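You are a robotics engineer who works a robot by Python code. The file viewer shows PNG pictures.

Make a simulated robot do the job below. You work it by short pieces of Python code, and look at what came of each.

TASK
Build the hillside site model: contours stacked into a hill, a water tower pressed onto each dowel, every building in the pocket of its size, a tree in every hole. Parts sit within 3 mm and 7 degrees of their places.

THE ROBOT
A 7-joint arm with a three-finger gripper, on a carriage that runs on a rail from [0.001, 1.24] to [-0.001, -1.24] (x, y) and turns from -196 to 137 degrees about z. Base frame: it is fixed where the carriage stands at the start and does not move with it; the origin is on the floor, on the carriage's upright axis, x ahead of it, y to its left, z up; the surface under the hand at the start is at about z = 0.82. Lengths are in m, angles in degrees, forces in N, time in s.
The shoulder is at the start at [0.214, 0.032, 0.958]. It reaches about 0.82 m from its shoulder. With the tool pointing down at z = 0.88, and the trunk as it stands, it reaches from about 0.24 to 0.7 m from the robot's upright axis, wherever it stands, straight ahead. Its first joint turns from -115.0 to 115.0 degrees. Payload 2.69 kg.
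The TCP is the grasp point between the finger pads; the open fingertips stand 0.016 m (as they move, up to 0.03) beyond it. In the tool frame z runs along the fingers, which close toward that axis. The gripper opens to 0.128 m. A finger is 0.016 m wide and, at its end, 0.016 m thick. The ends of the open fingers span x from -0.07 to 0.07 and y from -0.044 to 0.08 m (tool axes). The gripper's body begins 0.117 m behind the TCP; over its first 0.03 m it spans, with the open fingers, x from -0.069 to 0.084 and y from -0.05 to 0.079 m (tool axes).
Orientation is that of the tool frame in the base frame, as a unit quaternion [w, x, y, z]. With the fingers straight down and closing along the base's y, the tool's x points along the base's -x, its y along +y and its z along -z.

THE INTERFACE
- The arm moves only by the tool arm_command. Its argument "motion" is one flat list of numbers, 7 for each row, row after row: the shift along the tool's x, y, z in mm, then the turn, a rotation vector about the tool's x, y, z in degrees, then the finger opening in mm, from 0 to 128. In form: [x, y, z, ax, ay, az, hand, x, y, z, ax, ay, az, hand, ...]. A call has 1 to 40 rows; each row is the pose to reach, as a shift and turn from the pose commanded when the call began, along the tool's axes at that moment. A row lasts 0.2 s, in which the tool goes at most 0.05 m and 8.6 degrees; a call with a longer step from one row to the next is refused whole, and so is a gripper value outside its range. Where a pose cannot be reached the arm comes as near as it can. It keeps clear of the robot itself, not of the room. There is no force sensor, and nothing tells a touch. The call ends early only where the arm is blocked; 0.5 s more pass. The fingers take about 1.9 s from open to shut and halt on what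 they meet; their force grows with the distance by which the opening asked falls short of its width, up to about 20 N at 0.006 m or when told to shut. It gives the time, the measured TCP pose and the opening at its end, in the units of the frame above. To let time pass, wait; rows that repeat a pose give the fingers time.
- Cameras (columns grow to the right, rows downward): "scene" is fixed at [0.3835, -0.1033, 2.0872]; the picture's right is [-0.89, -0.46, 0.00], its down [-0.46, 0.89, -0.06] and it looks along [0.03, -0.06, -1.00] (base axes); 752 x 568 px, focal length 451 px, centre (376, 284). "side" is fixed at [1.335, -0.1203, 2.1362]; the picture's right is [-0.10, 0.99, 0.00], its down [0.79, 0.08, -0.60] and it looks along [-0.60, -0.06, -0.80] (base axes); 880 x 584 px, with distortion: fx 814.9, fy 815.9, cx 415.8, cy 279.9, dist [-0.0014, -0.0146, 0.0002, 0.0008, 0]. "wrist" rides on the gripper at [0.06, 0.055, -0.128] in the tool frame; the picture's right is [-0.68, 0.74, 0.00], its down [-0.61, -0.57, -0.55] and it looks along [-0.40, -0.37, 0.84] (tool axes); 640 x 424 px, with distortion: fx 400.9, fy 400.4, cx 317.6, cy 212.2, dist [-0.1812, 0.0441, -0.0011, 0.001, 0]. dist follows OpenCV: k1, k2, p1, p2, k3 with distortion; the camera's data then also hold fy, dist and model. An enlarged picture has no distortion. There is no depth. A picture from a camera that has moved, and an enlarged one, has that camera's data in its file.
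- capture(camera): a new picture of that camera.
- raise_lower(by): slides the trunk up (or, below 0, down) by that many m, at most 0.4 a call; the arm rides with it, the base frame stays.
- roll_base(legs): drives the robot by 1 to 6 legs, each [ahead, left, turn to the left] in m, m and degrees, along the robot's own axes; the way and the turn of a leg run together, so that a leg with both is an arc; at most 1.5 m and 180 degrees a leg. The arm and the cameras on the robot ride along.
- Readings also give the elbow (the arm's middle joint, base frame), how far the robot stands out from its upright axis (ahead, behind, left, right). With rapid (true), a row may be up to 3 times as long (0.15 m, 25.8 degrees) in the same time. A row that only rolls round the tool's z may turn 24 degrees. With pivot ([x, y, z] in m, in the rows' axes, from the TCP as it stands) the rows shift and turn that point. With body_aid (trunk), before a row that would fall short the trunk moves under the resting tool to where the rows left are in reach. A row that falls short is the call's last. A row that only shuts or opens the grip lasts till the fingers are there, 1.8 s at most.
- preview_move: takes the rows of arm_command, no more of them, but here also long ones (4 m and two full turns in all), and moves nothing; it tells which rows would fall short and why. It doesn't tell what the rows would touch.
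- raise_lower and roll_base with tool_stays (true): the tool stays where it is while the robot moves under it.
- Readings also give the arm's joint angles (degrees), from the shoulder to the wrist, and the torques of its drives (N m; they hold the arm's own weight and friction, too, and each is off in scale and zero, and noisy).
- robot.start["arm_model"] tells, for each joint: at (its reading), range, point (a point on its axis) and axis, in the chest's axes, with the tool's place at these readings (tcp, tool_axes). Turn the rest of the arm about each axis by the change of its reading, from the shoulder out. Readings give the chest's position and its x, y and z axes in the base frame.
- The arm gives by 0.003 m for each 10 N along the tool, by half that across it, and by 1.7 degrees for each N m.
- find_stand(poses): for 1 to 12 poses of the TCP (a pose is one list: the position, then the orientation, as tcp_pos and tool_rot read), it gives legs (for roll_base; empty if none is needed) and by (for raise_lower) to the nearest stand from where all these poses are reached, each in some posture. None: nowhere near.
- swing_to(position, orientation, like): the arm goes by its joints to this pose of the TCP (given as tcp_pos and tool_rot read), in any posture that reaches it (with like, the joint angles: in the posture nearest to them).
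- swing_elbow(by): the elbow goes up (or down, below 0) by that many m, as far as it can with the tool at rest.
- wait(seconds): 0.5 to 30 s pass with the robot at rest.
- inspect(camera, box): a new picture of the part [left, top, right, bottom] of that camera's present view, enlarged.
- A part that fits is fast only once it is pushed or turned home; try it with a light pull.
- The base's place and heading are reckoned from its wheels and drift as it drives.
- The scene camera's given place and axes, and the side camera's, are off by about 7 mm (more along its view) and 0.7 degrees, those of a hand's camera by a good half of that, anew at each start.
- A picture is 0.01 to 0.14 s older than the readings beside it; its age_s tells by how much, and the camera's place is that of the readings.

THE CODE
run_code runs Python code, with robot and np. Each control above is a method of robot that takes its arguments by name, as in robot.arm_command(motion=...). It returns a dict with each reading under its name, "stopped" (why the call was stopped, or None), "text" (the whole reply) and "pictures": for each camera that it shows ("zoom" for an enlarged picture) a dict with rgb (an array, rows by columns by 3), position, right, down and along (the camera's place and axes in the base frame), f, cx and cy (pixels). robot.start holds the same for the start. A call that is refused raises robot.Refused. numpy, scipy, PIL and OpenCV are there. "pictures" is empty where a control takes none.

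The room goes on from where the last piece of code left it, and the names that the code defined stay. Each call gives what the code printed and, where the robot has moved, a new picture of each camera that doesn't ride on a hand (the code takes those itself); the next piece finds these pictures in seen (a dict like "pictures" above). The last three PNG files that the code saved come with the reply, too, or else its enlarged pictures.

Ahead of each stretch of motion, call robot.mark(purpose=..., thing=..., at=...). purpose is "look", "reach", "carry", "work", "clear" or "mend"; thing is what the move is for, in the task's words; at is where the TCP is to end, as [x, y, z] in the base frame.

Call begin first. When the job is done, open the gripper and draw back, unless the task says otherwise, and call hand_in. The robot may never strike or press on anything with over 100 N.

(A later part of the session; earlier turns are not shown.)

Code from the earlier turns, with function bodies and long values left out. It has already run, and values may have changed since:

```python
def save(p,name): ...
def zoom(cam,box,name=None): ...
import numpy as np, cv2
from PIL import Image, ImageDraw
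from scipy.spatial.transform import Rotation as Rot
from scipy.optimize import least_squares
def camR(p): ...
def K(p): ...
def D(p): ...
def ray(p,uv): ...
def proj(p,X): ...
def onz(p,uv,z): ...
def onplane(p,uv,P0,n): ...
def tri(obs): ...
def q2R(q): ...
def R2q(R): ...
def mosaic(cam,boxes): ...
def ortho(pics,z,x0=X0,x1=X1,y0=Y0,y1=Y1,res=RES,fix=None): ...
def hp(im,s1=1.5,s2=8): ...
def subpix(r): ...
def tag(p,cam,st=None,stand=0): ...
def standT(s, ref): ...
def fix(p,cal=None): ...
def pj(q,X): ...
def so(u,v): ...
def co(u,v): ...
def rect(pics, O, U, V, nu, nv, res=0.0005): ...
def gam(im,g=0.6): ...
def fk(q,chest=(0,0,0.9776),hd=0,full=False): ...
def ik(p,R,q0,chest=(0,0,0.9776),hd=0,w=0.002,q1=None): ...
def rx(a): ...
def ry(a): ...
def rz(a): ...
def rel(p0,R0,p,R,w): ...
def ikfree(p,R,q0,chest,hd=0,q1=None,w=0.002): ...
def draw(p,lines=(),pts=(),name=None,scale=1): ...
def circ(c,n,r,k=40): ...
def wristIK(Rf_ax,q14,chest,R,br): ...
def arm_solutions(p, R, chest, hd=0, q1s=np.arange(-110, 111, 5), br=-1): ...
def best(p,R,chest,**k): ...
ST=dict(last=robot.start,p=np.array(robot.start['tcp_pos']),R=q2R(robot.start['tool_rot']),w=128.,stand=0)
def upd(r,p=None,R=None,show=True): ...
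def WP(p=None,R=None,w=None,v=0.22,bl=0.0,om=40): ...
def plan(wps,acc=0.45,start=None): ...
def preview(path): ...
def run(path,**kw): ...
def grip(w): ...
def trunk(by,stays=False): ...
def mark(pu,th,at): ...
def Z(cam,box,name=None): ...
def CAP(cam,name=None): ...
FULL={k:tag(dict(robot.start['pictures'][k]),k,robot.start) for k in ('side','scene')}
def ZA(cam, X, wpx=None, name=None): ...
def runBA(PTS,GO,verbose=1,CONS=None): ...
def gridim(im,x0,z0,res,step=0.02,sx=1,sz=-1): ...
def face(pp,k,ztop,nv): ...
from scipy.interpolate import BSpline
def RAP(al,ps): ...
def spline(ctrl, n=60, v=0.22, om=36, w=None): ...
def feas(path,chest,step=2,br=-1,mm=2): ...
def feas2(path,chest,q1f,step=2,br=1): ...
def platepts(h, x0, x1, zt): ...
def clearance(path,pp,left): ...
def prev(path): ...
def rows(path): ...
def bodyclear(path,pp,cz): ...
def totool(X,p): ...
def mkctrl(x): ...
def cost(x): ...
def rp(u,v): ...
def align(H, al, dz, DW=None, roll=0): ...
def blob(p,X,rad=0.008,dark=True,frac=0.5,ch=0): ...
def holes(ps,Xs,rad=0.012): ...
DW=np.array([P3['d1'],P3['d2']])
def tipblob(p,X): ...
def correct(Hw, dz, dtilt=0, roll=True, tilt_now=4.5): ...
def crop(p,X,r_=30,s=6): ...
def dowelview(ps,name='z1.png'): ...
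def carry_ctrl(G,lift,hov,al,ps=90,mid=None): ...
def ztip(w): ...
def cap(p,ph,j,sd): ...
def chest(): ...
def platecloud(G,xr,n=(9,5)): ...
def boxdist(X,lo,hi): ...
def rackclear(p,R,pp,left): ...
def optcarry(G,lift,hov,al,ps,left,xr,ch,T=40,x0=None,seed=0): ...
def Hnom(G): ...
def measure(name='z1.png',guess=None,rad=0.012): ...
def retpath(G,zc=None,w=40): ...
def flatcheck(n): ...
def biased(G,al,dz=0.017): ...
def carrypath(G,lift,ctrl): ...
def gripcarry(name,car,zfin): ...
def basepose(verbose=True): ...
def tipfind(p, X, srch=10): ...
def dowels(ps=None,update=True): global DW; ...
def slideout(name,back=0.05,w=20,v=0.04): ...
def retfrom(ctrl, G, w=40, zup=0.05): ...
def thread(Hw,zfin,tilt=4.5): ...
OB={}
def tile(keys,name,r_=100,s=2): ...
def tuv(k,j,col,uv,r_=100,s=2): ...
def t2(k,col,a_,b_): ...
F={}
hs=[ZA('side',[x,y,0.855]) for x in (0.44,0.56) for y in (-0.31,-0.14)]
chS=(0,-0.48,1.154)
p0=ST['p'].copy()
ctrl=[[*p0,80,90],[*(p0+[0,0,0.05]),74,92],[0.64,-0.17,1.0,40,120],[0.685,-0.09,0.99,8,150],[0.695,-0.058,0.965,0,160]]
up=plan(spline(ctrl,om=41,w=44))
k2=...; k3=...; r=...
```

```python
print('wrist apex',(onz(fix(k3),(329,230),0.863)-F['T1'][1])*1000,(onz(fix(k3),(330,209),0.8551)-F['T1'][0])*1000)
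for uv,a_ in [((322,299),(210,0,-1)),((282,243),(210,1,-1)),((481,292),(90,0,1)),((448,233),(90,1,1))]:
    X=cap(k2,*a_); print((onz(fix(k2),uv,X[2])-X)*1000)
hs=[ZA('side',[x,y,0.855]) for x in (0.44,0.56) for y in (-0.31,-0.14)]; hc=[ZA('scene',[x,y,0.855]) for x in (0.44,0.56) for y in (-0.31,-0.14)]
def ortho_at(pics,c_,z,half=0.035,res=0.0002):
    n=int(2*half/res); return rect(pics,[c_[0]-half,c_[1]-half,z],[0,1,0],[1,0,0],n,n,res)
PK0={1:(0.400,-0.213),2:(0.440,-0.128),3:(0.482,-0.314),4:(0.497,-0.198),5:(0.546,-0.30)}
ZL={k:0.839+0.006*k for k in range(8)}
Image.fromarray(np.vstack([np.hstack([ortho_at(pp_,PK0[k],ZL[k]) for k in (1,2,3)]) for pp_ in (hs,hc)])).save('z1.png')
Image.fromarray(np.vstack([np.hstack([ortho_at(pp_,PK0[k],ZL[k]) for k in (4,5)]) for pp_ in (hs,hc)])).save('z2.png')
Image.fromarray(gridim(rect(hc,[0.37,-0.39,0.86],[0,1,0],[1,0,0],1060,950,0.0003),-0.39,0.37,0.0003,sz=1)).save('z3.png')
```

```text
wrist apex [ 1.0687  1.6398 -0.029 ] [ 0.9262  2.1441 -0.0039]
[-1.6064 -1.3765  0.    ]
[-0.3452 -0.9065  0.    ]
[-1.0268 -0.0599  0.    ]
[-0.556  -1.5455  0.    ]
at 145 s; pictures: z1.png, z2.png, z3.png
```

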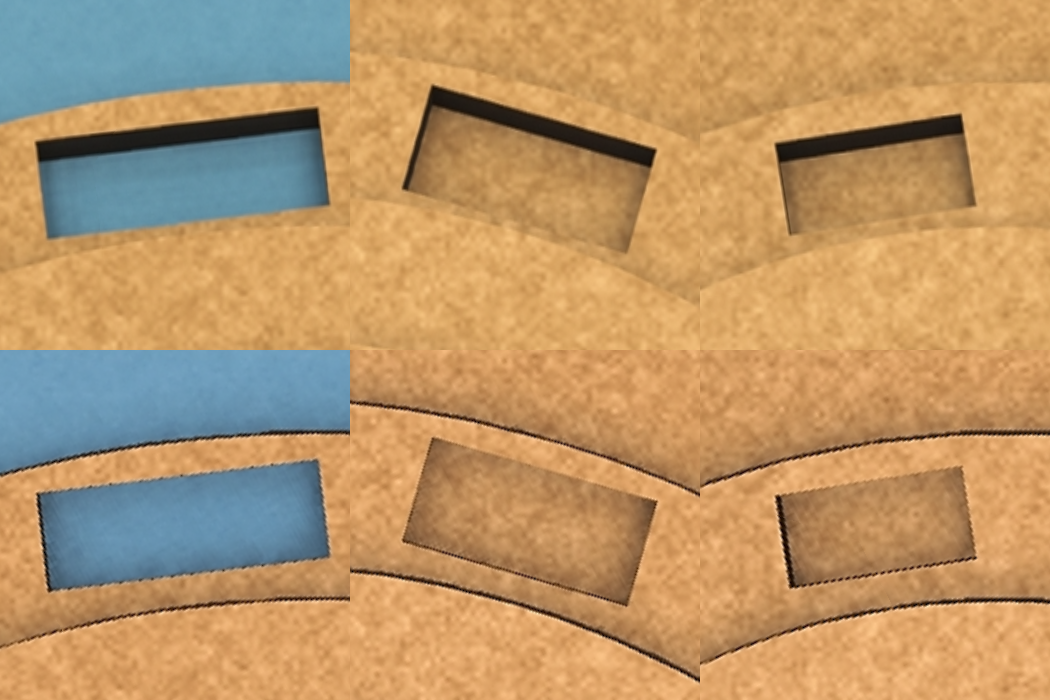

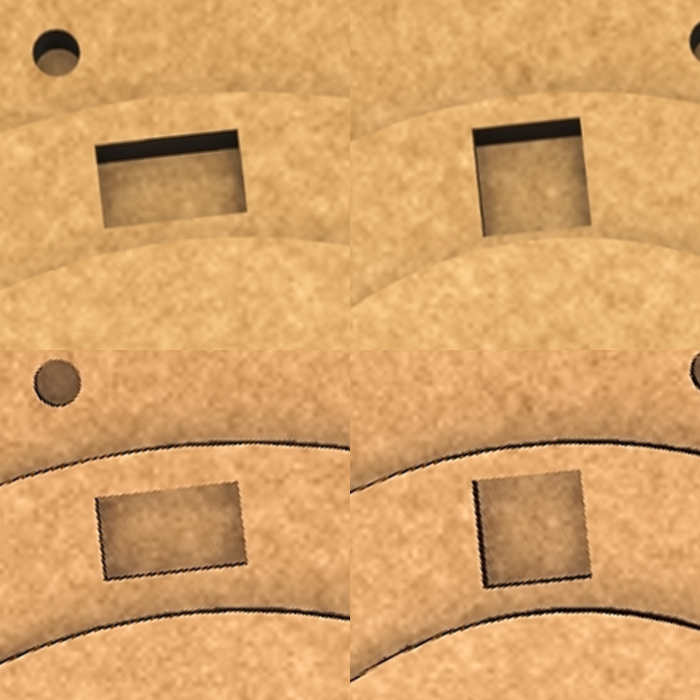

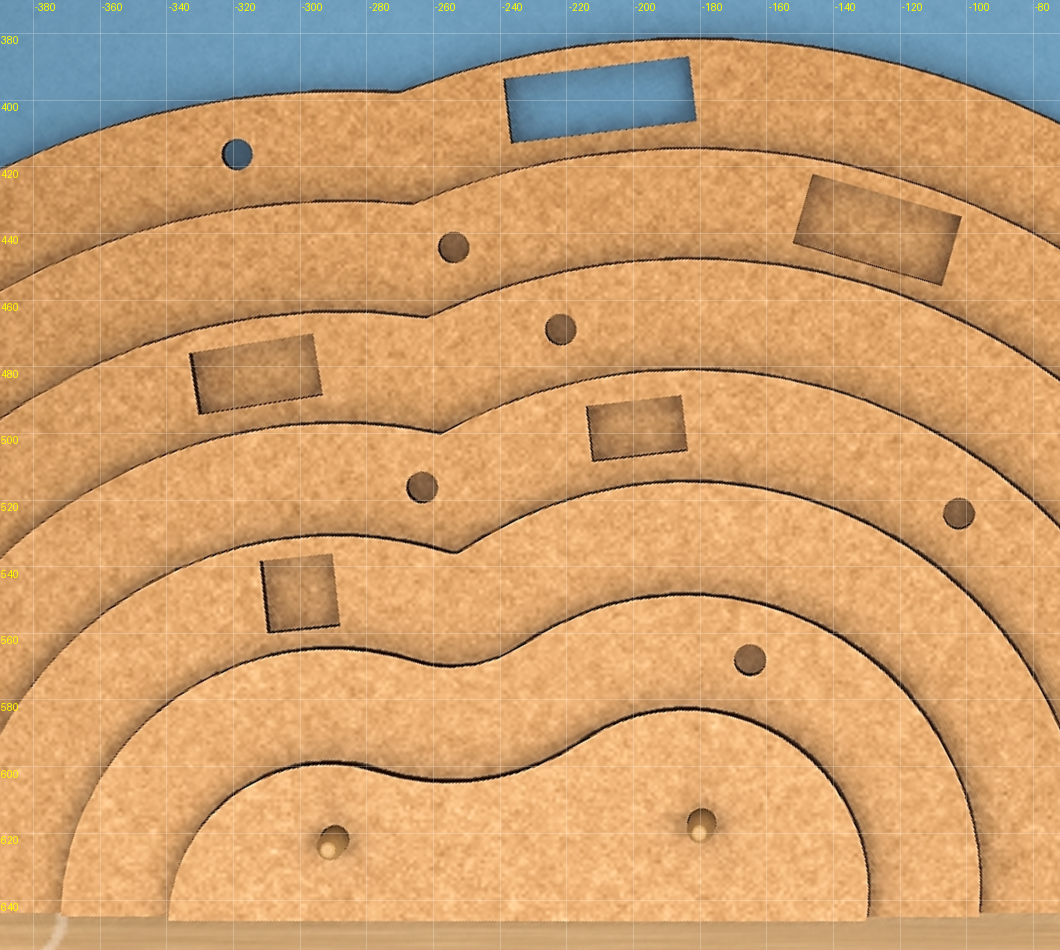

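```python
SIDEV=dict(FULL['side']); SCENEV=dict(FULL['scene'])
def o2w(k,col,uv,row): 
    return np.array([PK0[k][0]-0.035+(uv[1]-350*row)*0.0002,PK0[k][1]-0.035+(uv[0]-350*col)*0.0002,ZL[k]])
raw={1:(0,[(36,141),(318,107),(329,205),(48,239)],[(37,492),(318,459),(329,557),(48,591)]),
2:(1,[(432,86),(657,149),(627,254),(402,189)],[(432,437),(657,501),(627,606),(402,541)]),
3:(2,[(775,144),(961,114),(976,206),(789,236)],[(776,495),(962,466),(976,558),(790,588)]),
4:(0,[(95,145),(237,129),(247,212),(104,228)],[(95,497),(238,481),(247,564),(104,581)]),
5:(1,[(472,129),(580,117),(592,225),(484,237)],[(472,481),(581,470),(592,577),(484,589)])}
PK={}
def rectfit(C):
    C=np.array(C); c_=C.mean(0); u=(C[1]-C[0]+C[2]-C[3])/2; v=(C[3]-C[0]+C[2]-C[1])/2
    L=np.linalg.norm(u[:2]);Wd=np.linalg.norm(v[:2]); sgn=np.sign(u[0]*v[1]-u[1]*v[0]); vv=np.array([v[1],-v[0]])*sgn
    d=u[:2]*L+vv*Wd
    return dict(c=c_,L=L,W=Wd,yaw=float(np.degrees(np.arctan2(d[1],d[0]))),C=C)
for k,(col,sa,sc) in raw.items():
    C=[tri([(fix(SIDEV),pj(fix(SIDEV),o2w(k,col,a_,0))[0]),(fix(SCENEV),pj(fix(SCENEV),o2w(k,col,b_,1))[0])])[0] for a_,b_ in zip(sa,sc)]
    PK[k]=rectfit(C); print(k,PK[k]['c'],round(PK[k]['L']*1000,1),round(PK[k]['W']*1000,1),round(PK[k]['yaw'],1))
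BL={}
c3=F['Blong']; BL['Blong']=rectfit([c3[0],c3[2],c3[2]+c3[1]-c3[0],c3[1]])
c3=F['Bwhite']; BL['Bwhite']=rectfit([c3[1],c3[2],c3[3],c3[0]])
BL['Btall']=rectfit(F['Btall'][:4]); c3=F['Bmed']; BL['Bmed']=rectfit([c3[1],c3[2],c3[3],c3[0]])
c3=F['Bsmall']; BL['Bsmall']=rectfit([c3[0],c3[1],c3[1]+c3[2]-c3[0],c3[2]])
for k,v in BL.items(): print(k,v['c'],round(v['L']*1000,1),round(v['W']*1000,1),round(v['yaw'],1))
HO0={1:(0.416,-0.319,1),2:(0.444,-0.254,2),3:(0.469,-0.222,3),4:(0.516,-0.263,4),5:(0.523,-0.102,4),6:(0.567,-0.165,6)}
HO={}; ims=[]
for k,(x,y,l) in HO0.items():
    ims.append(np.vstack([ortho_at(pp_,(x,y),ZL[l]-0.0005,0.008,0.0001) for pp_ in (hs,hc)]))
Image.fromarray(np.hstack(ims)).save('z1.png')
DWn=dowels(ps=[ZA('side',DW.mean(0)),ZA('scene',DW.mean(0))])
```

```text
1 [ 0.3999 -0.2114  0.8455] 56.6 19.8 96.8
2 [ 0.4392 -0.1271  0.8515] 46.8 21.7 74.0
3 [ 0.4823 -0.3138  0.8575] 37.7 18.7 99.0
4 [ 0.4981 -0.1988  0.8636] 28.7 16.8 96.5
5 [ 0.5468 -0.2985  0.8696] 21.8 21.6 96.1
Blong [ 0.7477 -0.4072  0.8372] 55.7 18.7 -29.2
Bwhite [ 0.3789 -0.676   0.8494] 46.1 20.9 36.6
Btall [ 0.3421 -0.7497  0.8557] 20.8 20.7 77.0
Bmed [ 0.5416 -0.7949  0.8414] 36.6 17.6 59.6
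Bsmall [ 0.3366 -0.4341  0.8373] 28.0 15.7 122.2
dowel [ 0.6178 -0.2863  0.8954] [0.0, 0.0] moved [-0.16  0.01 -0.35]
dowel [ 0.613  -0.1781  0.8954] [0.1, 0.1] moved [-0.02 -0.05 -0.28]
at 145 s; pictures: z1.png
```

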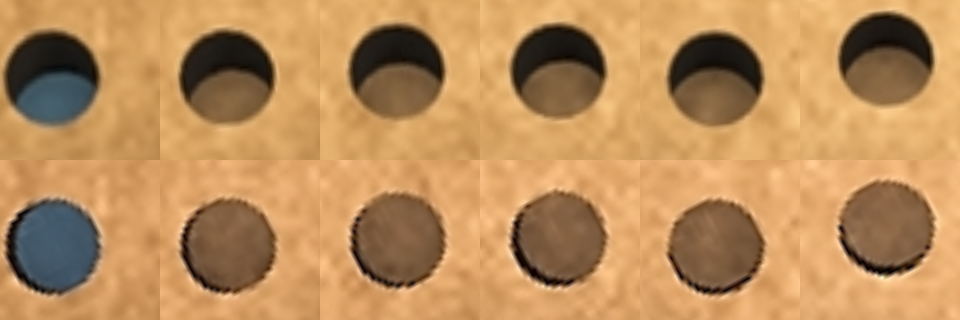

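```python
sa=[(53,78),(228,77),(397,72),(558,71),(715,79),(886,58)]; sc=[(54,246),(228,246),(398,240),(559,239),(716,247),(887,228)]
for i,(k,(x,y,l)) in enumerate(HO0.items()):
    A_=[x-0.008+sa[i][1]*1e-4,y-0.008+(sa[i][0]-160*i)*1e-4,ZL[l]-0.0005]; B_=[x-0.008+(sc[i][1]-160)*1e-4,y-0.008+(sc[i][0]-160*i)*1e-4,ZL[l]-0.0005]
    HO[k]=tri([(fix(SIDEV),pj(fix(SIDEV),np.array(A_))[0]),(fix(SCENEV),pj(fix(SCENEV),np.array(B_))[0])])[0]; print(k,HO[k])
DW[:,:2]=DWn[:,:2]+[0.0001,0]
OFF=np.array([0.001,0.0015,0])
gT=np.array([*F['T1'][0][:2],0.8675])+OFF; R160=RAP(0,160)
r=run(plan([WP(gT+[0,0,0.045],R160,v=0.15,bl=0.02),WP(gT,v=0.07)]))
k3=ZA('wrist',F['T1'][0]+OFF,220,'z3.png'); k2=ZA('side',F['T1'][0],name='z2.png')
```

```text
1 [ 0.4166 -0.3215  0.8456]
2 [ 0.4445 -0.2551  0.8517]
3 [ 0.4689 -0.2222  0.8576]
4 [ 0.5158 -0.263   0.8636]
5 [ 0.5236 -0.1025  0.8636]
6 [ 0.5656 -0.1643  0.8758]
t 147.1 stopped None tcp [ 0.7013 -0.6529  0.8678] err mm [-2.2 -0.8  0.3] deg [ 0.04  0.23 -0.28] w 0.0435 
  q [16.2, -1.6, 71.2, 44.0, -21.7, 76.7, -15.9] tq [-0.02, 0.17, -18.85, -5.2, 0.11, -0.03, 0.07] chest [-0.0012, -0.4795, 1.1549]
at 147 s; pictures: scene, side, z3.png, z2.png
```

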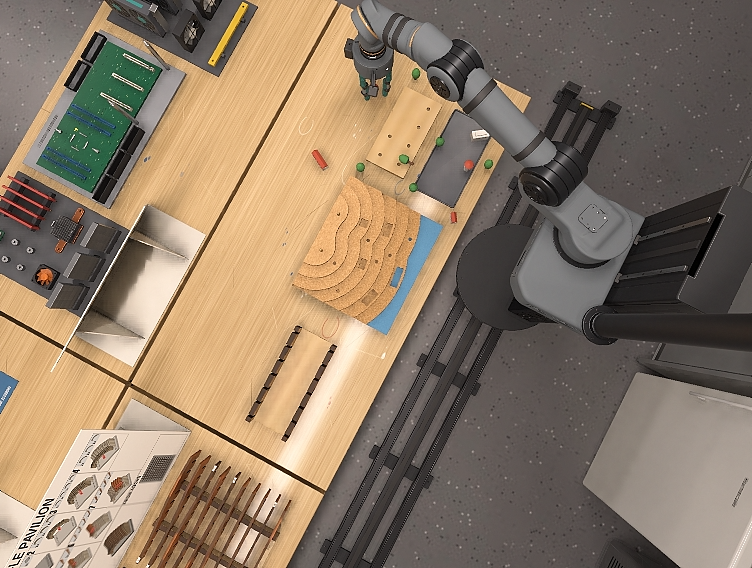

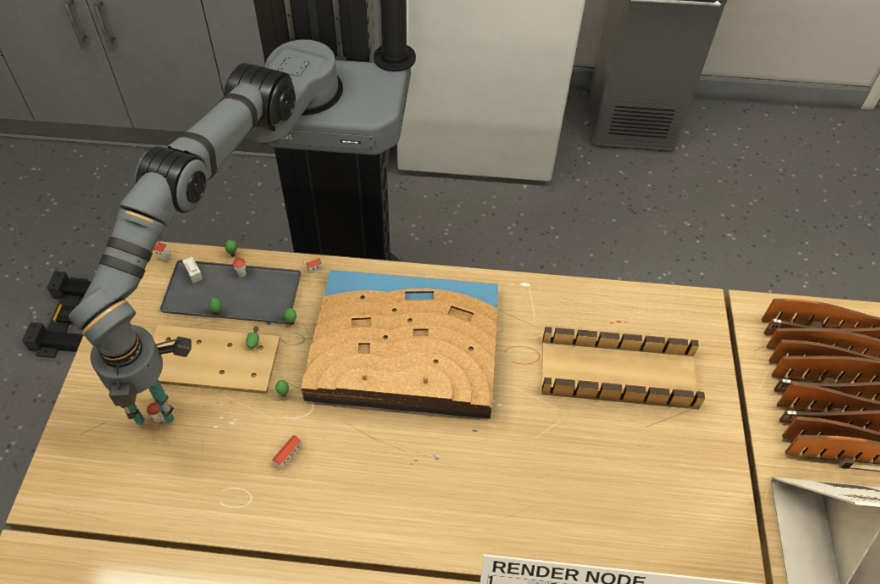

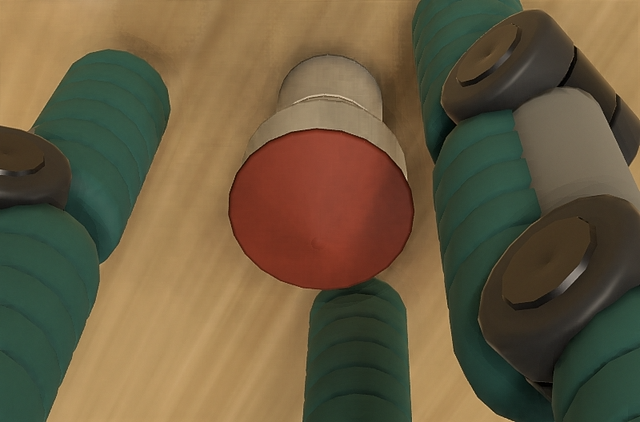

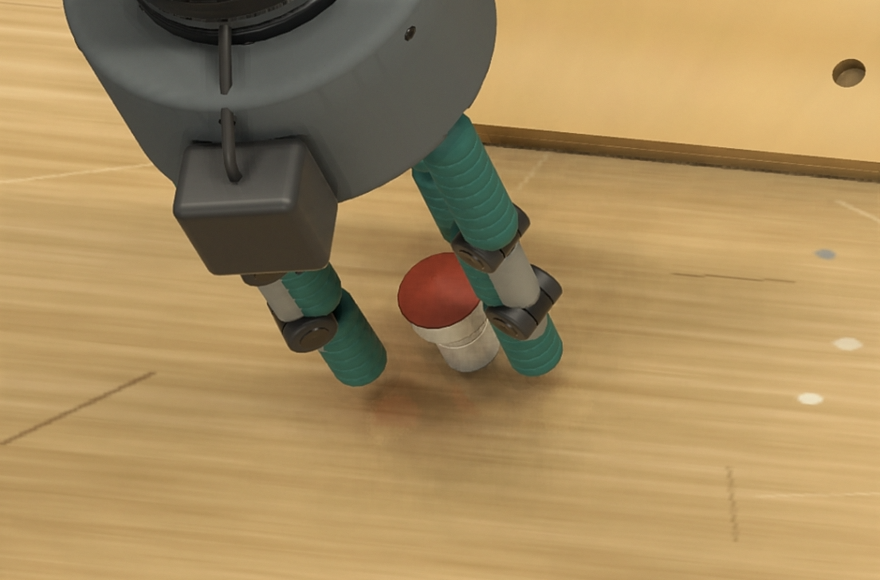

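```python
def redmask(p):
    im=np.asarray(p['rgb']).astype(float); return (im[...,0]>1.9*im[...,1])&(im[...,0]>60)
def circlefit(p,mask,z,r0=None):
    q=fix(p); n,lab,stt,cen=cv2.connectedComponentsWithStats(mask.astype(np.uint8)); k=1+np.argmax(stt[1:,4])
    cnt=max(cv2.findContours((lab==k).astype(np.uint8),cv2.RETR_EXTERNAL,cv2.CHAIN_APPROX_NONE)[0],key=len)[:,0].astype(float)[::3]
    X=np.array([onz(q,uv,z) for uv in cnt])[:,:2]
    f=least_squares(lambda a_:(np.linalg.norm(X-a_[:2],axis=1)-a_[2])*1000,[*X.mean(0),0.012],loss='cauchy',f_scale=0.15)
    return np.array([f.x[0],f.x[1],z]),f.x[2]
c_,r_=circlefit(k3,redmask(k3),0.8551); print(c_,r_,'world rel',(c_-k3['tcp'])*1000,'tool',totool(c_,k3)*1000)
print((onz(fix(k3),(321,242),0.863)-k3['tcp'])*1000)
for uv,a_ in [((314,335),(210,0,-1)),((507,325),(90,0,1)),((470,260),(90,1,1))]:
    X=cap(k2,*a_); print((onz(fix(k2),uv,X[2])-X)*1000)
```

```text
[ 0.7033 -0.6522  0.8551] 0.0126657833870344 world rel [  1.9606   0.7471 -12.7   ] tool [-1.6301  1.3893 12.6927]
[ 2.2659  1.0034 -4.8   ]
[-0.0695 -1.0413 -0.    ]
[ 0.2249 -0.4659  0.    ]
[ 1.4061 -1.3699 -0.    ]
at 147 s; pictures: none, as the robot has not moved
```

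```python
p_=ST['p']+[0.002,0.0008,0]
r=run([(p_,ST['R'],32),(p_,ST['R'],32),(p_,ST['R'],0)])
OFF=np.array([0.0028,0.0021,0])
kg=Z('wrist',[210,80,430,226],'z1.png'); kgs=ZA('side',F['T1'][0])
c_,r_=circlefit(kg,redmask(kg),0.8551); print('in hand',totool(c_,kg)*1000,r_)
def hop(p1,R1,zc,w=None,vend=0.06,up=0.02,dn=0.02,v0=0.1,via=None):
    # straight up, over in an arc, straight down
    p0=ST['p']; d=np.linalg.norm((np.array(p1)-p0)[:2]); a0=np.array([p0[0],p0[1],zc]); a1=np.array([p1[0],p1[1],zc])
    w_=[WP(p0+[0,0,up],v=v0,bl=0.005),WP(a0,v=0.2,bl=min(0.04,zc-p0[2]-up))]
    if via is not None: w_+=[WP(via,Rot.from_matrix(ST['R']).__mul__(Rot.from_rotvec(Rot.from_matrix(ST['R'].T@R1).as_rotvec()/2)).as_matrix(),w=w,bl=0.1)]
    w_+=[WP(a1,R1,w=w,bl=min(0.04,zc-p1[2]-dn)),WP(np.array(p1)+[0,0,dn],v=0.2,bl=0.005),WP(p1,v=vend)]
    return w_
def plan2(p1,R1,zc,w=None,up=0.02,dn=0.02,vend=0.06,v0=0.1,via=None,wfrom=0.25):
    # smooth arch: vertical start and end, B-spline between
    p0=ST['p']; R0=ST['R']; p1=np.array(p1,float); s0=p0+[0,0,up]; s1=p1+[0,0,dn]
    z0=max(zc,s0[2]+0.005); z1=max(zc,s1[2]+0.005)
    C=[s0,[p0[0],p0[1],z0],[*(p0*0.8+p1*0.2)[:2],z0]]+([list(via)] if via is not None else [])+[[*(p0*0.2+p1*0.8)[:2],z1],[p1[0],p1[1],z1],s1]
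    C=np.array(C,float); k=3; t=np.concatenate([[0]*k,np.linspace(0,1,len(C)-k+1),[1]*k]); X=BSpline(t,C,k)(np.linspace(0,1,61))
    L=np.concatenate([[0],np.cumsum(np.linalg.norm(np.diff(X[:,:2],axis=0),axis=1))]); f=L/max(L[-1],1e-6)
    rv=Rot.from_matrix(R1@R0.T).as_rotvec()
    if 'LONG' in ST and ST.pop('LONG'): rv=rv*(1-2*np.pi/np.linalg.norm(rv))
    wps=[WP(s0,v=v0)]+[WP(x,Rot.from_rotvec(rv*fi).as_matrix()@R0,w=w if fi>=wfrom else None,om=41) for x,fi in zip(X[1:],f[1:])]+[WP(p1,R1,v=vend,w=w)]
    return plan(wps)
if 0.02<r['gripper_width']<0.028:
    hv=np.array([*DW[1][:2],DW[1][2]+0.005+0.048])+OFF
    pth=plan2(hv,R160,0.975,up=0.03,dn=0.006); t=prev(pth); print(len(pth),t)
    if t.startswith('every'):
        mark('carry','water tower',hv-[0,0,0.02]); r=run(pth)
        k3=Z('wrist',[200,20,440,180],'z3.png'); k2=ZA('side',DW[1]+[0,0,0.015],name='z2.png')
```

```text
t 148.2 stopped None tcp [ 0.7039 -0.6504  0.8682] err mm [-1.6  0.9  0.7] deg [ 0.15  0.21 -0.04] w 0.0244 
  q [16.1, -1.6, 71.9, 42.2, -22.1, 78.0, -16.5] tq [-0.2, 0.1, -18.55, -5.32, 0.04, 0.02, 0.03] chest [-0.0012, -0.4795, 1.1549]
in hand [-0.4983 -2.1207 13.0953] 0.012605215108479043
17 every row is in reach
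t 152.0 stopped None tcp [ 0.6152 -0.1758  0.9481] err mm [-0.7  0.2 -0.5] deg [ 0.02  0.11 -0.04] w 0.0244 
  q [-17.7, -14.6, 54.5, 60.2, -21.7, 77.3, 30.4] tq [0.31, -0.23, -17.66, -5.3, 0.12, -0.06, -0.01] chest [-0.0012, -0.4795, 1.155]
at 152 s; pictures: scene, side, z1.png, z3.png, z2.png
```

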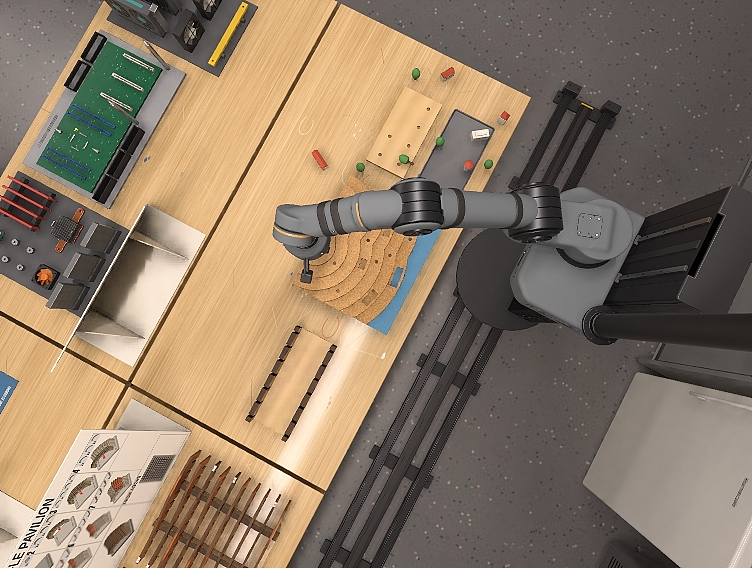

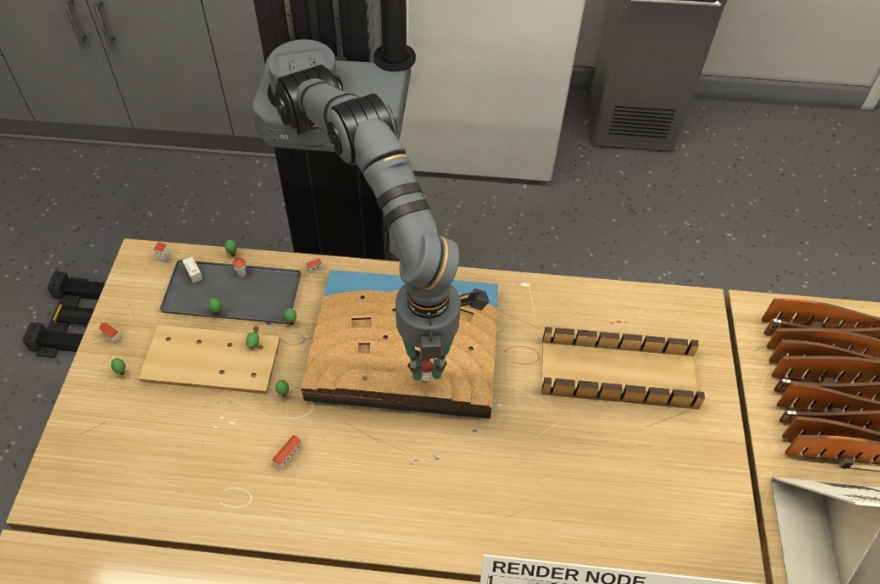

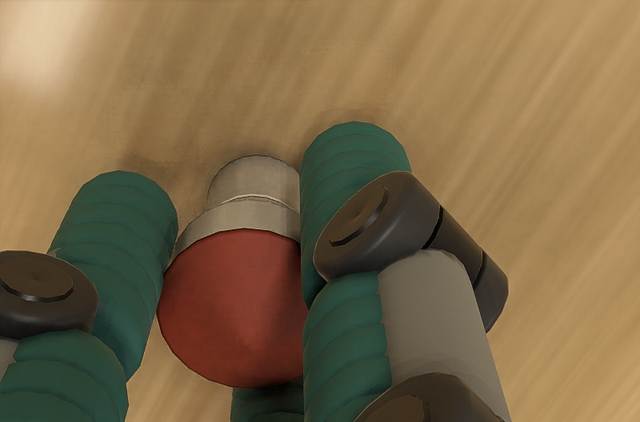

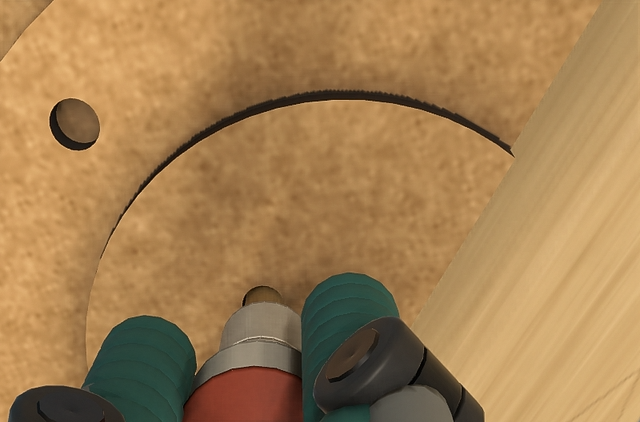

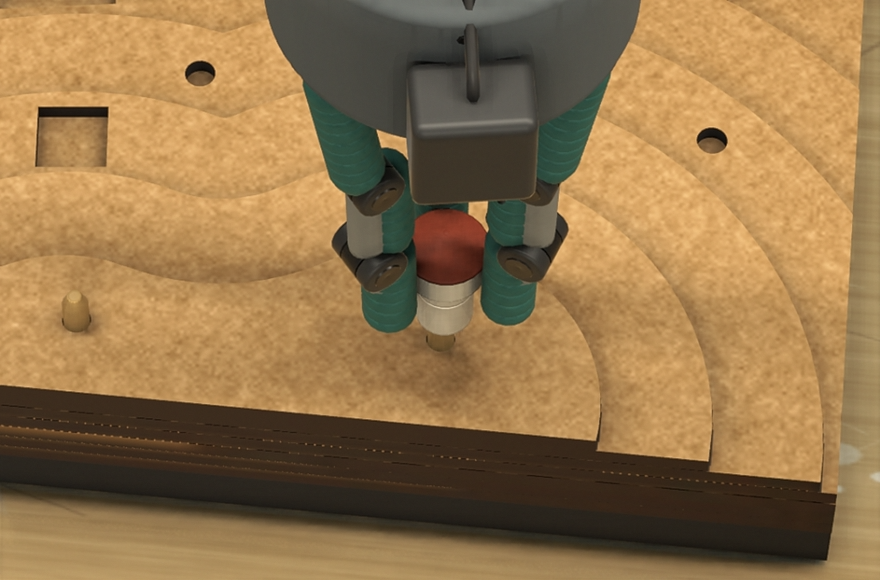

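```python
src8=r'''
from scipy.ndimage import map_coordinates, gaussian_filter
def fingermask(p,grow=2):
    im=np.asarray(p['rgb']).astype(float); R_,G_,B_=im[...,0],im[...,1],im[...,2]
    m=(G_>R_*1.25+3)&(B_>R_*1.05)&(G_>B_*0.98)
    return cv2.dilate(m.astype(np.uint8),np.ones((2*grow+1,2*grow+1),np.uint8))>0
def shifted(p,d):
    q=fix(p); q['position']=q['position']+np.array(d); return q
def edges(p,q,X,T,srch=6,mask=None,sig=0.8):
    # strongest colour edge along the normal of each projected model point; T = tangents
    if '_g' not in p: p['_g']=np.stack([gaussian_filter(np.log(np.asarray(p['rgb'])[...,i].astype(float)+12),sig) for i in range(3)],-1)
    uv=pj(q,X); t=pj(q,X+T*1e-4)-uv; t/=np.linalg.norm(t,axis=1)[:,None]; n=np.stack([-t[:,1],t[:,0]],1)
    s=np.arange(-srch,srch+0.01,0.25); out=[];keep=[];h,w=p['rgb'].shape[:2]
    for i in range(len(X)):
        P_=uv[i]+s[:,None]*n[i]
        if P_.min()<2 or P_[:,0].max()>w-3 or P_[:,1].max()>h-3: continue
        prof=sum(np.stack([map_coordinates(p['_g'][...,c_],[P_[:,1]+k*t[i,1],P_[:,0]+k*t[i,0]],order=1) for c_ in range(3)],1) for k in (-1.5,0,1.5))/3
        g=np.linalg.norm(prof[4:]-prof[:-4],axis=1); j=int(np.argmax(g*np.exp(-0.5*(s[2:-2]/srch)**2)))
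        e=P_[j+2]
        if g[j]<0.035 or (mask is not None and mask[int(round(e[1])),int(round(e[0]))]): continue
        out.append((e,n[i])); keep.append(i)
    return keep,np.array([o[0] for o in out]).reshape(-1,2),np.array([o[1] for o in out]).reshape(-1,2)
def fitmodel(views,x0,prior,its=(8,4,2.5),verbose=True):
    # views: list of (pic, camfun(x)->camera, modelfun(x)->(X,T), mask)
    x=np.array(x0,float); prior=np.array(prior,float)
    for sr in its:
        E=[edges(p,cf(x),*mf(x),srch=sr,mask=m) for p,cf,mf,m in views]
        def res(x):
            o=[(x-np.array(x0))/prior]
            for (p,cf,mf,m),(k,e,n) in zip(views,E):
                if len(k): o.append(((pj(cf(x),mf(x)[0][k])-e)*n).sum(1)/1.0)
            return np.concatenate(o)
        r=least_squares(res,x,x_scale=prior,loss='cauchy',f_scale=1.0); x=r.x
    if verbose: print('fit: points',[len(k) for k,e,n in E],'median px',round(float(np.median(np.abs(r.fun[len(x):]))),2))
    return x
def arc(c_,r,a0,a1,n=24,R=None):
    a_=np.radians(np.linspace(a0,a1,n)); U=np.stack([np.cos(a_),np.sin(a_),0*a_],1); T=np.stack([-np.sin(a_),np.cos(a_),0*a_],1)
    if R is not None: U=U@R.T; T=T@R.T
    return np.array(c_)+r*U,T
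def seg(A,B,n=12,a=0.08,b=0.92):
    A=np.array(A);B=np.array(B); s=np.linspace(a,b,n)[:,None]; return A+s*(B-A),np.tile((B-A)/np.linalg.norm(B-A),(n,1))
def cat(L): return np.vstack([l[0] for l in L]),np.vstack([l[1] for l in L])
def show(items,name,r_=70,s=4):
    # items: (pic,camera,centre,[points arrays]) -> crops with the model points drawn
    ims=[]
    for p,q,c_,Xs in items:
        u,v=pj(q,np.array(c_))[0]; rr=r_ if np.isscalar(r_) else r_[len(ims)]; N=2*s*(r_ if np.isscalar(r_) else r_[0]); k=N/(2*rr)
        im=Image.fromarray(gam(np.asarray(p['rgb']).astype(np.uint8),0.8)).transform((N,N),Image.AFFINE,(1/k,0,u+0.5-rr,0,1/k,v+0.5-rr),Image.BICUBIC); d=ImageDraw.Draw(im)
        for X,col in zip(Xs,['cyan','yellow','magenta','white']*3):
            for a_,b_ in (pj(q,X)-[u,v]+rr)*k-0.5: d.ellipse([a_-1,b_-1,a_+1,b_+1],fill=col)
        ims.append(np.array(im))
    Image.fromarray(np.hstack(ims)).save(name)
def hillmodel(skipP=(),skipH=()):
    L=[arc(HO[k],0.00475,0,345,24) for k in HO if k not in skipH]
    for k in PK:
        if k in skipP: continue
        C=pcorn(k); L+=[seg(C[i],C[(i+1)%4],10) for i in range(4)]
    return cat(L)
def corners(c_,L,W,yaw):
    return np.array(c_)+np.array([[-L,-W,0],[L,-W,0],[L,W,0],[-L,W,0]])/2@rz(yaw).T
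def pcorn(k): return corners(PK[k]['c'],PK[k]['L'],PK[k]['W'],PK[k]['yaw'])
'''
open('h8.py','w').write(src8); exec(src8)
# tower's size from the first enlarged pictures
def towerfit(views,x0,prior):
    pass
pS,pC=OB['T1'][1],OB['T1'][2]
mfS=lambda x:cat([arc([x[0],x[1],x[2]],x[3],0,350,36),arc([x[0],x[1],x[4]],x[5],-30,100,16)])
mfC=lambda x:cat([arc([x[0],x[1],x[2]],x[3],0,350,36),arc([x[0],x[1],x[4]],x[5],60,180,16)])
xt=fitmodel([(pS,lambda x:fix(pS),mfS,None),(pC,lambda x:fix(pC),mfC,None)],[0.7025,-0.6536,0.8551,0.0126,0.820,0.008],[.001,.001,.001,.001,.0005,.001],its=(3,2)); print(xt)
show([(pS,fix(pS),[0.7025,-0.6536,0.84],[mfS(xt)[0]]),(pC,fix(pC),[0.7025,-0.6536,0.84],[mfC(xt)[0]])],'z1.png',60)
HT=xt[2]-xt[4]; RT=xt[3]; RB=xt[5]
def towerhover(d,skipH=()):
    kS=ZA('side',DW[d]+[0,0,0.015]); kW=Z('wrist',[170,0,470,230])
    # x: camera shift (3), tower foot (3)
    def hm(x):
        return cat([hillmodel(skipP=(1,2,3,4),skipH=skipH),arc([*DW[d][:2],0.8816],0.00418,70,170,12)])
    tS=lambda x:cat([arc(x[3:6],RB,-55,65,16),arc(x[3:6]+[0,0,HT],RT,-35,45,12),arc(x[3:6]+[0,0,HT],RT,150,220,10)])
    tW=lambda x:cat([arc(x[3:6],RB,75,185,16),arc(x[3:6]+[0,0,HT],RT,90,200,16),arc(x[3:6]+[0,0,HT],RT,250,320,10)])
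    tcp=np.array(ST['last']['tcp_pos']); o0=-np.array([0.001,0.0015,0])
    x0=np.array([*o0,*(tcp+o0+ST['R']@[-0.0005,-0.002,0.0485])])
    cw=lambda x:shifted(kW,x[:3]); mW=fingermask(kW); mS=fingermask(kS)
    x=fitmodel([(kS,lambda x:fix(kS),tS,mS),(kW,cw,tW,mW),(kW,cw,hm,mW)],x0,[.002,.002,.0007,.003,.003,.002],its=(9,5,2.5))
    show([(kS,fix(kS),x[3:6]+[0,0,0.012],[tS(x)[0]]),(kW,cw(x),x[3:6]+[0,0,0.005],[tW(x)[0],hm(x)[0]])],'z2.png',(70,130))
    print('camera shift',x[:3]*1000,'foot - tip',(x[3:6]-DW[d])*1000,'foot in hand',ST['R'].T@(x[3:6]-x[:3]-tcp)*1000)
    return x
x=towerhover(1)
```

```text
fit: points [52, 52] median px 0.1
[ 0.7026 -0.6536  0.8553  0.0128  0.8201  0.0085]
fit: points [30, 36, 36] median px 0.26
camera shift [ 0.3743 -0.7556  0.4011] foot - tip [0.9875 0.9278 6.044 ] foot in hand [ 1.1875 -1.1367 46.8156]
at 152 s; pictures: z1.png, z2.png
```

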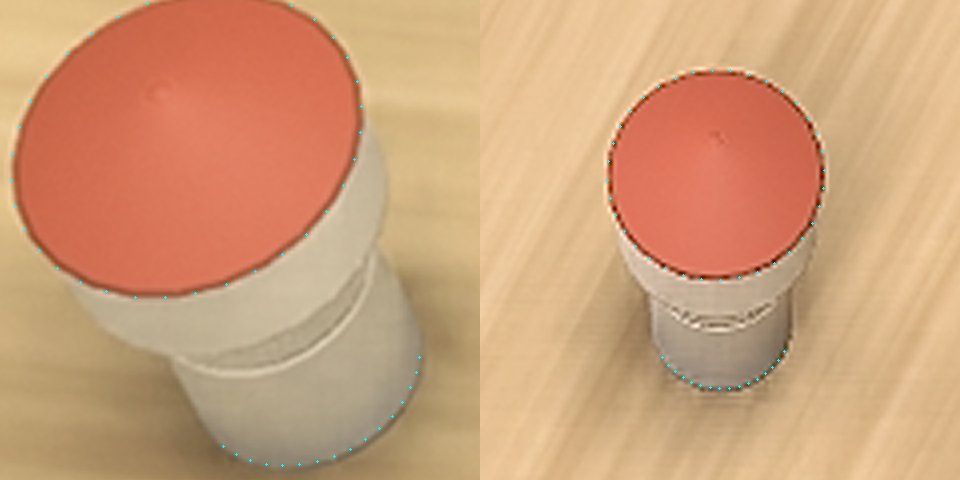

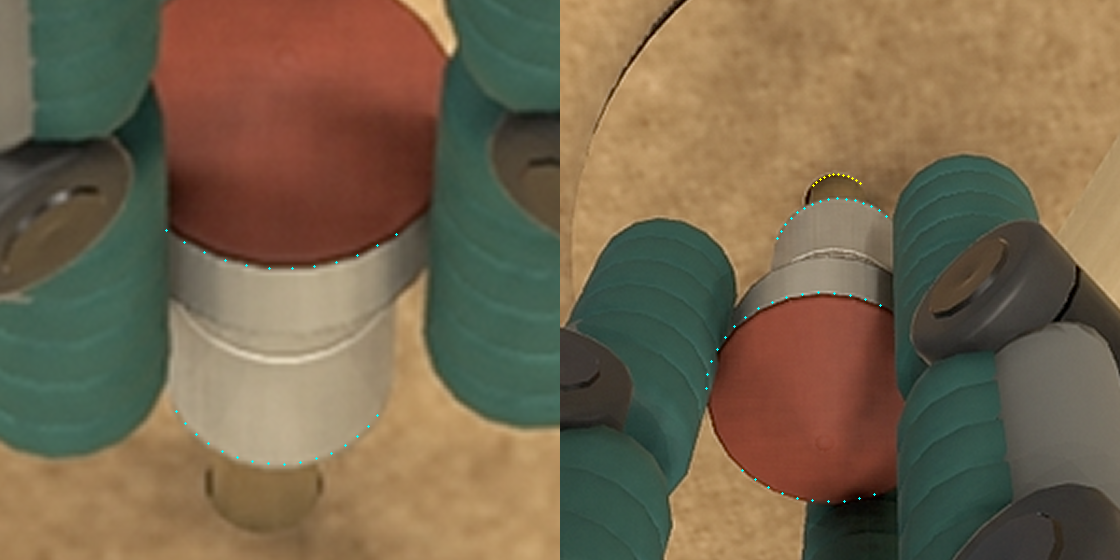

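```python
d=x[3:6]-DW[1]; p1=ST['p']-[d[0],d[1],0.003]; zhome=ST['p'][2]-(x[5]-0.8816); tq0=np.array(ST['last']['joint torques'])
mark('work','water tower',[p1[0],p1[1],zhome])
r=run(plan([WP(p1,v=0.012,bl=0.001),WP([p1[0],p1[1],zhome-0.0025],v=0.02)]))
print(zhome,np.array(r['joint torques'])-tq0)
k2=ZA('side',DW[1],name='z1.png'); k3=Z('wrist',[200,40,440,200],'z3.png')
show([(k2,fix(k2),DW[1],[arc([*DW[1][:2],0.8816],RB,-60,70)[0],arc([*DW[1][:2],0.8816+HT],RT,0,350)[0]])],'z2.png',70)
```

```text
t 153.6 stopped None tcp [ 0.6132 -0.1778  0.9285] err mm [-1.7 -0.8  2.4] deg [ 0.13  0.09 -0.04] w 0.0244 
  q [-17.1, -15.3, 55.7, 62.4, -20.1, 72.7, 32.1] tq [-0.42, -0.17, -13.96, -4.2, 0.05, 0.23, 0.04] chest [-0.0022, -0.4805, 1.1548]
0.9285559850193174 [-0.73  0.06  3.7   1.1  -0.07  0.29  0.05]
at 154 s; pictures: scene, side, z1.png, z3.png, z2.png
```

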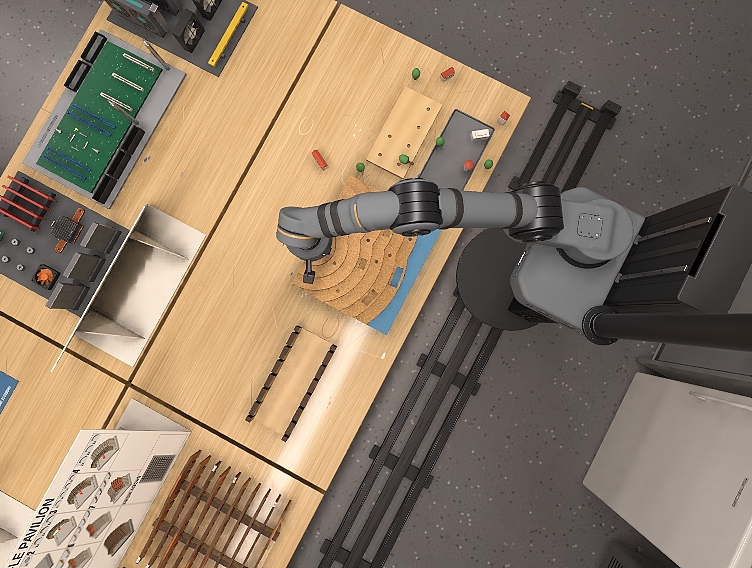

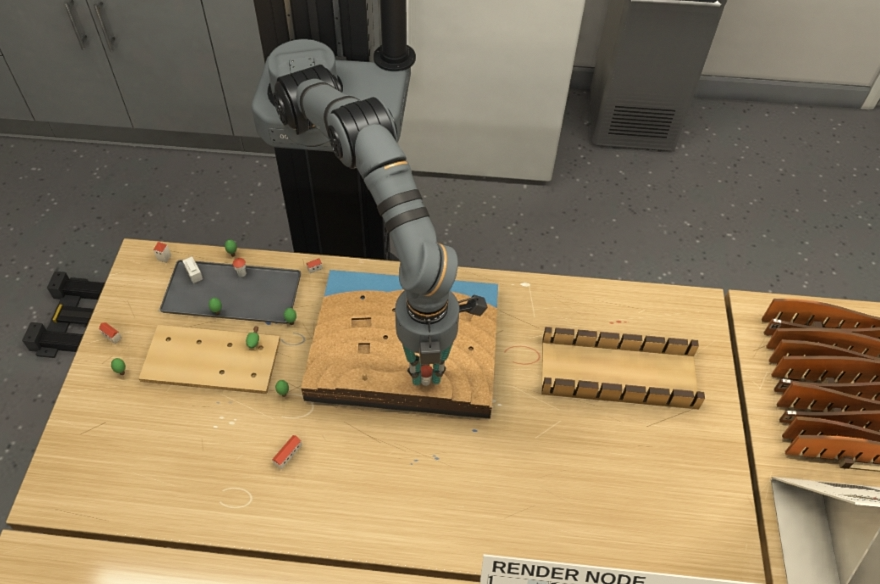

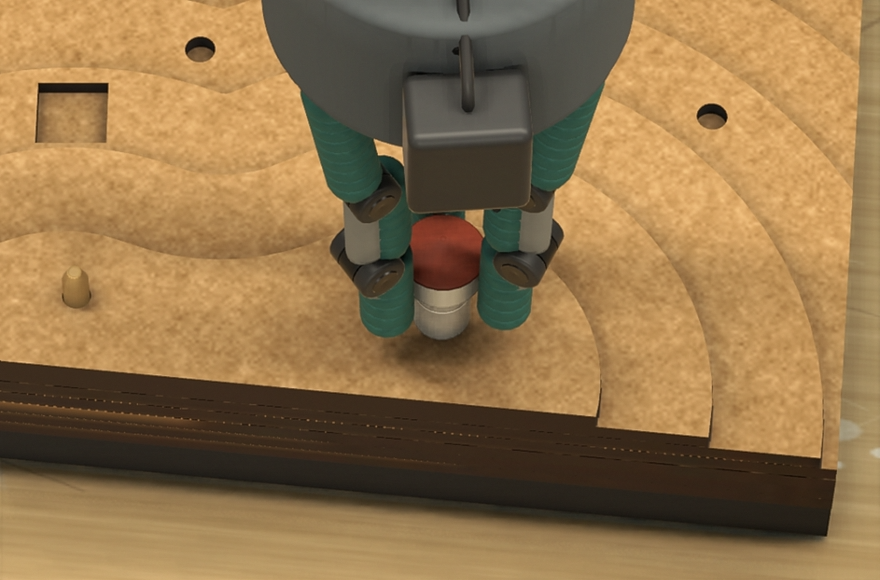

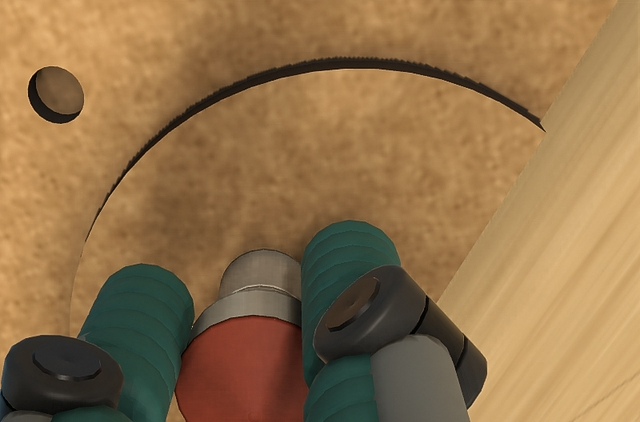

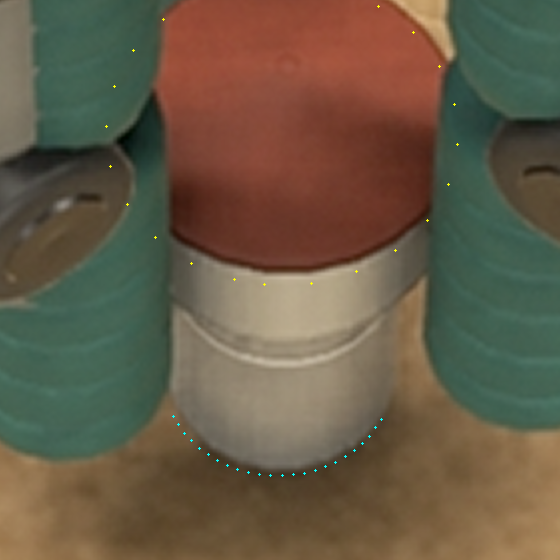

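```python
r=run(plan([WP(ST['p']+[0.0005,0,-0.004],v=0.012)]))
print(zhome,np.array(r['joint torques'])-tq0)
k2b=ZA('side',DW[1]); k3b=Z('wrist',[200,40,440,200],'z3.png')
mdl=[arc([*DW[1][:2],0.8816],RB,-60,70)[0],arc([*DW[1][:2],0.8816+HT],RT,0,350)[0]]
show([(k2,fix(k2),DW[1],mdl),(k2b,fix(k2b),DW[1],mdl)],'z2.png',70)
```

```text
t 154.3 stopped None tcp [ 0.6132 -0.1778  0.9285] err mm [-2.2 -0.8  6.4] deg [ 0.13  0.09 -0.04] w 0.0244 
  q [-17.2, -15.1, 56.1, 61.8, -20.2, 73.1, 31.9] tq [0.57, 0.46, -9.77, -2.69, -0.05, -0.81, -0.01] chest [-0.0033, -0.4806, 1.1547]
0.9285559850193174 [ 0.26  0.69  7.89  2.61 -0.17 -0.75  0.  ]
at 154 s; pictures: scene, side, z3.png, z2.png
```

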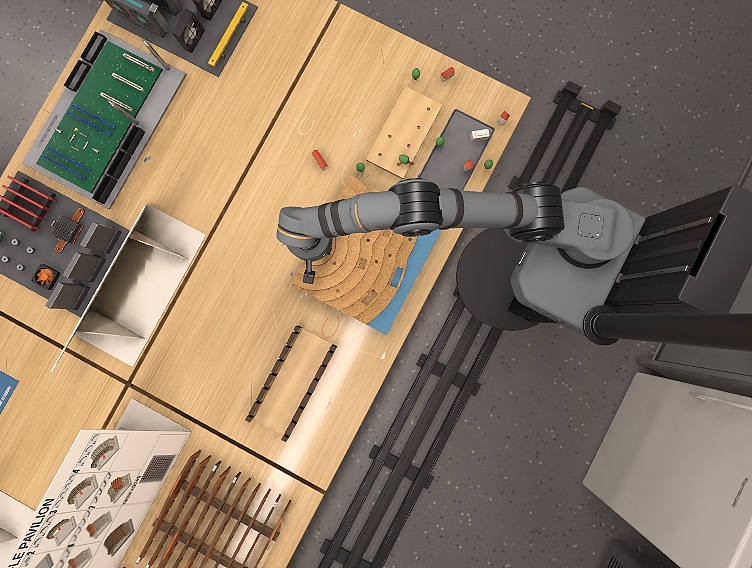

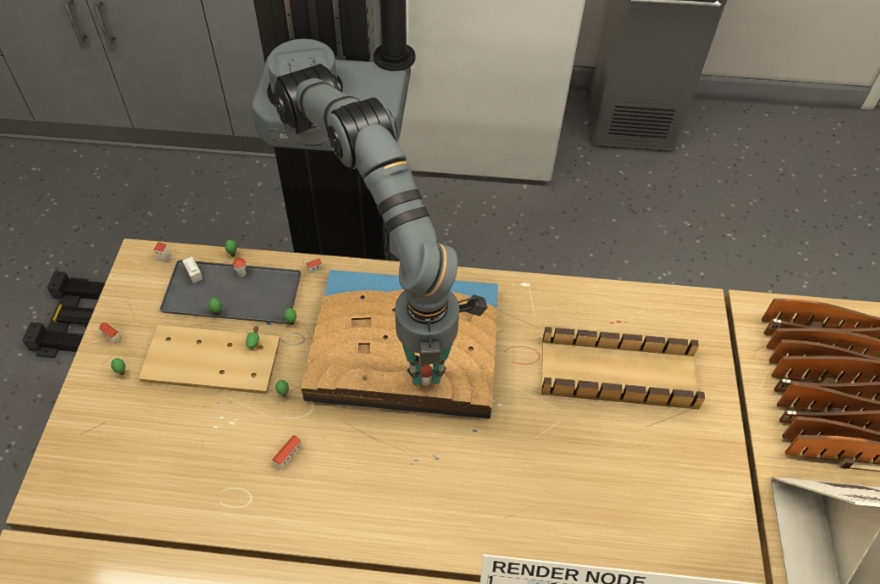

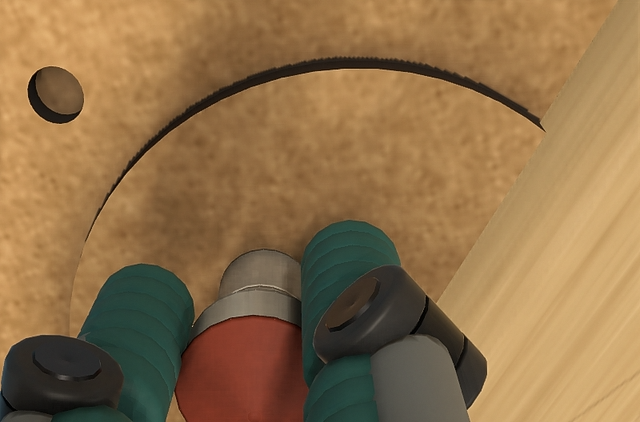

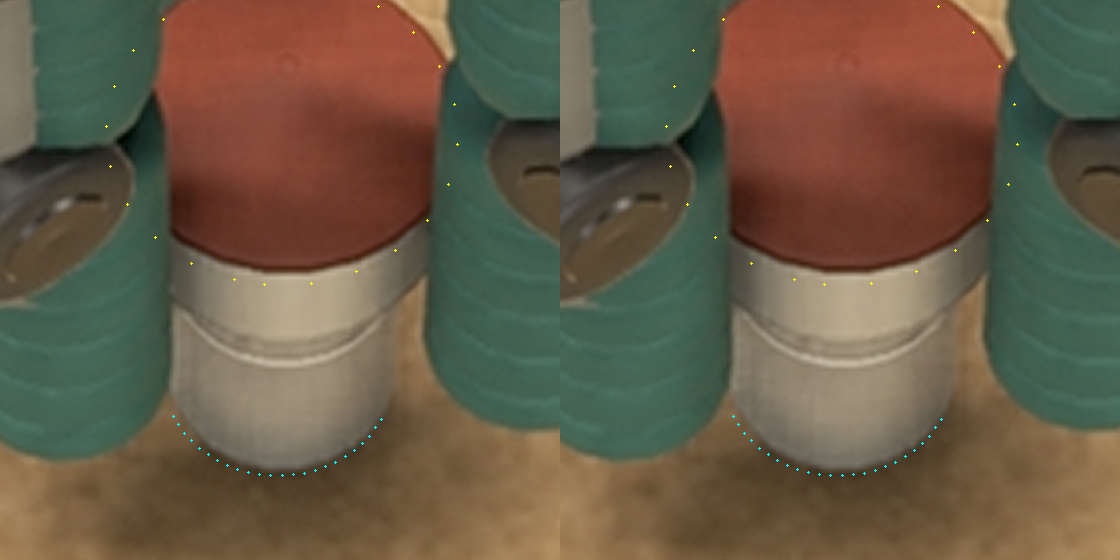

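```python
def towerfit(d,name='z2.png',hz=0.8816):
    kS=ZA('side',DW[d]+[0,0,0.005]); kW=Z('wrist',[170,0,470,230])
    hm=lambda x:hillmodel(skipP=(1,2,3,4))
    top=lambda x:x[3:6]+[x[6],x[7],HT]
    tS=lambda x:cat([arc(x[3:6],RB,-55,65,16),arc(top(x),RT,-35,45,12),arc(top(x),RT,150,220,10)])
    tW=lambda x:cat([arc(x[3:6],RB,75,185,16),arc(top(x),RT,90,200,16),arc(top(x),RT,250,320,10)])
    x0=np.array([0,-0.0008,0.0004,*DW[d][:2],hz,0,0])
    cw=lambda x:shifted(kW,x[:3]); mW=fingermask(kW); mS=fingermask(kS)
    x=fitmodel([(kS,lambda x:fix(kS),tS,mS),(kW,cw,tW,mW),(kW,cw,hm,mW)],x0,[.002,.002,.0007,.001,.001,.002,.001,.001],its=(9,5,2.5))
    show([(kS,fix(kS),x[3:6]+[0,0,0.012],[tS(x)[0]]),(kW,cw(x),x[3:6]+[0,0,0.005],[tW(x)[0],hm(x)[0]])],name,(70,130))
    print('camera shift',x[:3]*1000,'foot - seat',(x[3:6]-[*DW[d][:2],0.8816])*1000,'lean mm',x[6:]*1000); return x
x1=towerfit(1,'z1.png')
r=run(plan([WP([ST['p'][0],ST['p'][1],zhome+0.0016],v=0.02)])); print(np.array(r['joint torques'])-tq0)
x2=towerfit(1)
```

```text
fit: points [31, 36, 24] median px 0.21
camera shift [ 0.0335 -0.4305  0.4389] foot - seat [-0.2913  0.1691  0.9317] lean mm [-0.1332 -0.2279]
t 155.3 stopped None tcp [ 0.613  -0.1773  0.9295] err mm [-2.4 -0.3 -0.7] deg [ 0.04  0.23 -0.04] w 0.0244 
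  q [-17.2, -15.1, 55.7, 62.1, -20.3, 73.3, 31.9] tq [-0.99, 0.34, -16.84, -6.04, 0.12, -0.48, -0.05] chest [-0.0015, -0.4806, 1.1542]
[-1.3   0.57  0.82 -0.74  0.   -0.42 -0.04]
fit: points [33, 36, 24] median px 0.26
camera shift [-0.7751 -0.3683  0.0835] foot - seat [0.0574 0.113  1.8866] lean mm [-0.152  -0.2386]
at 155 s; pictures: scene, side, z1.png, z2.png
```

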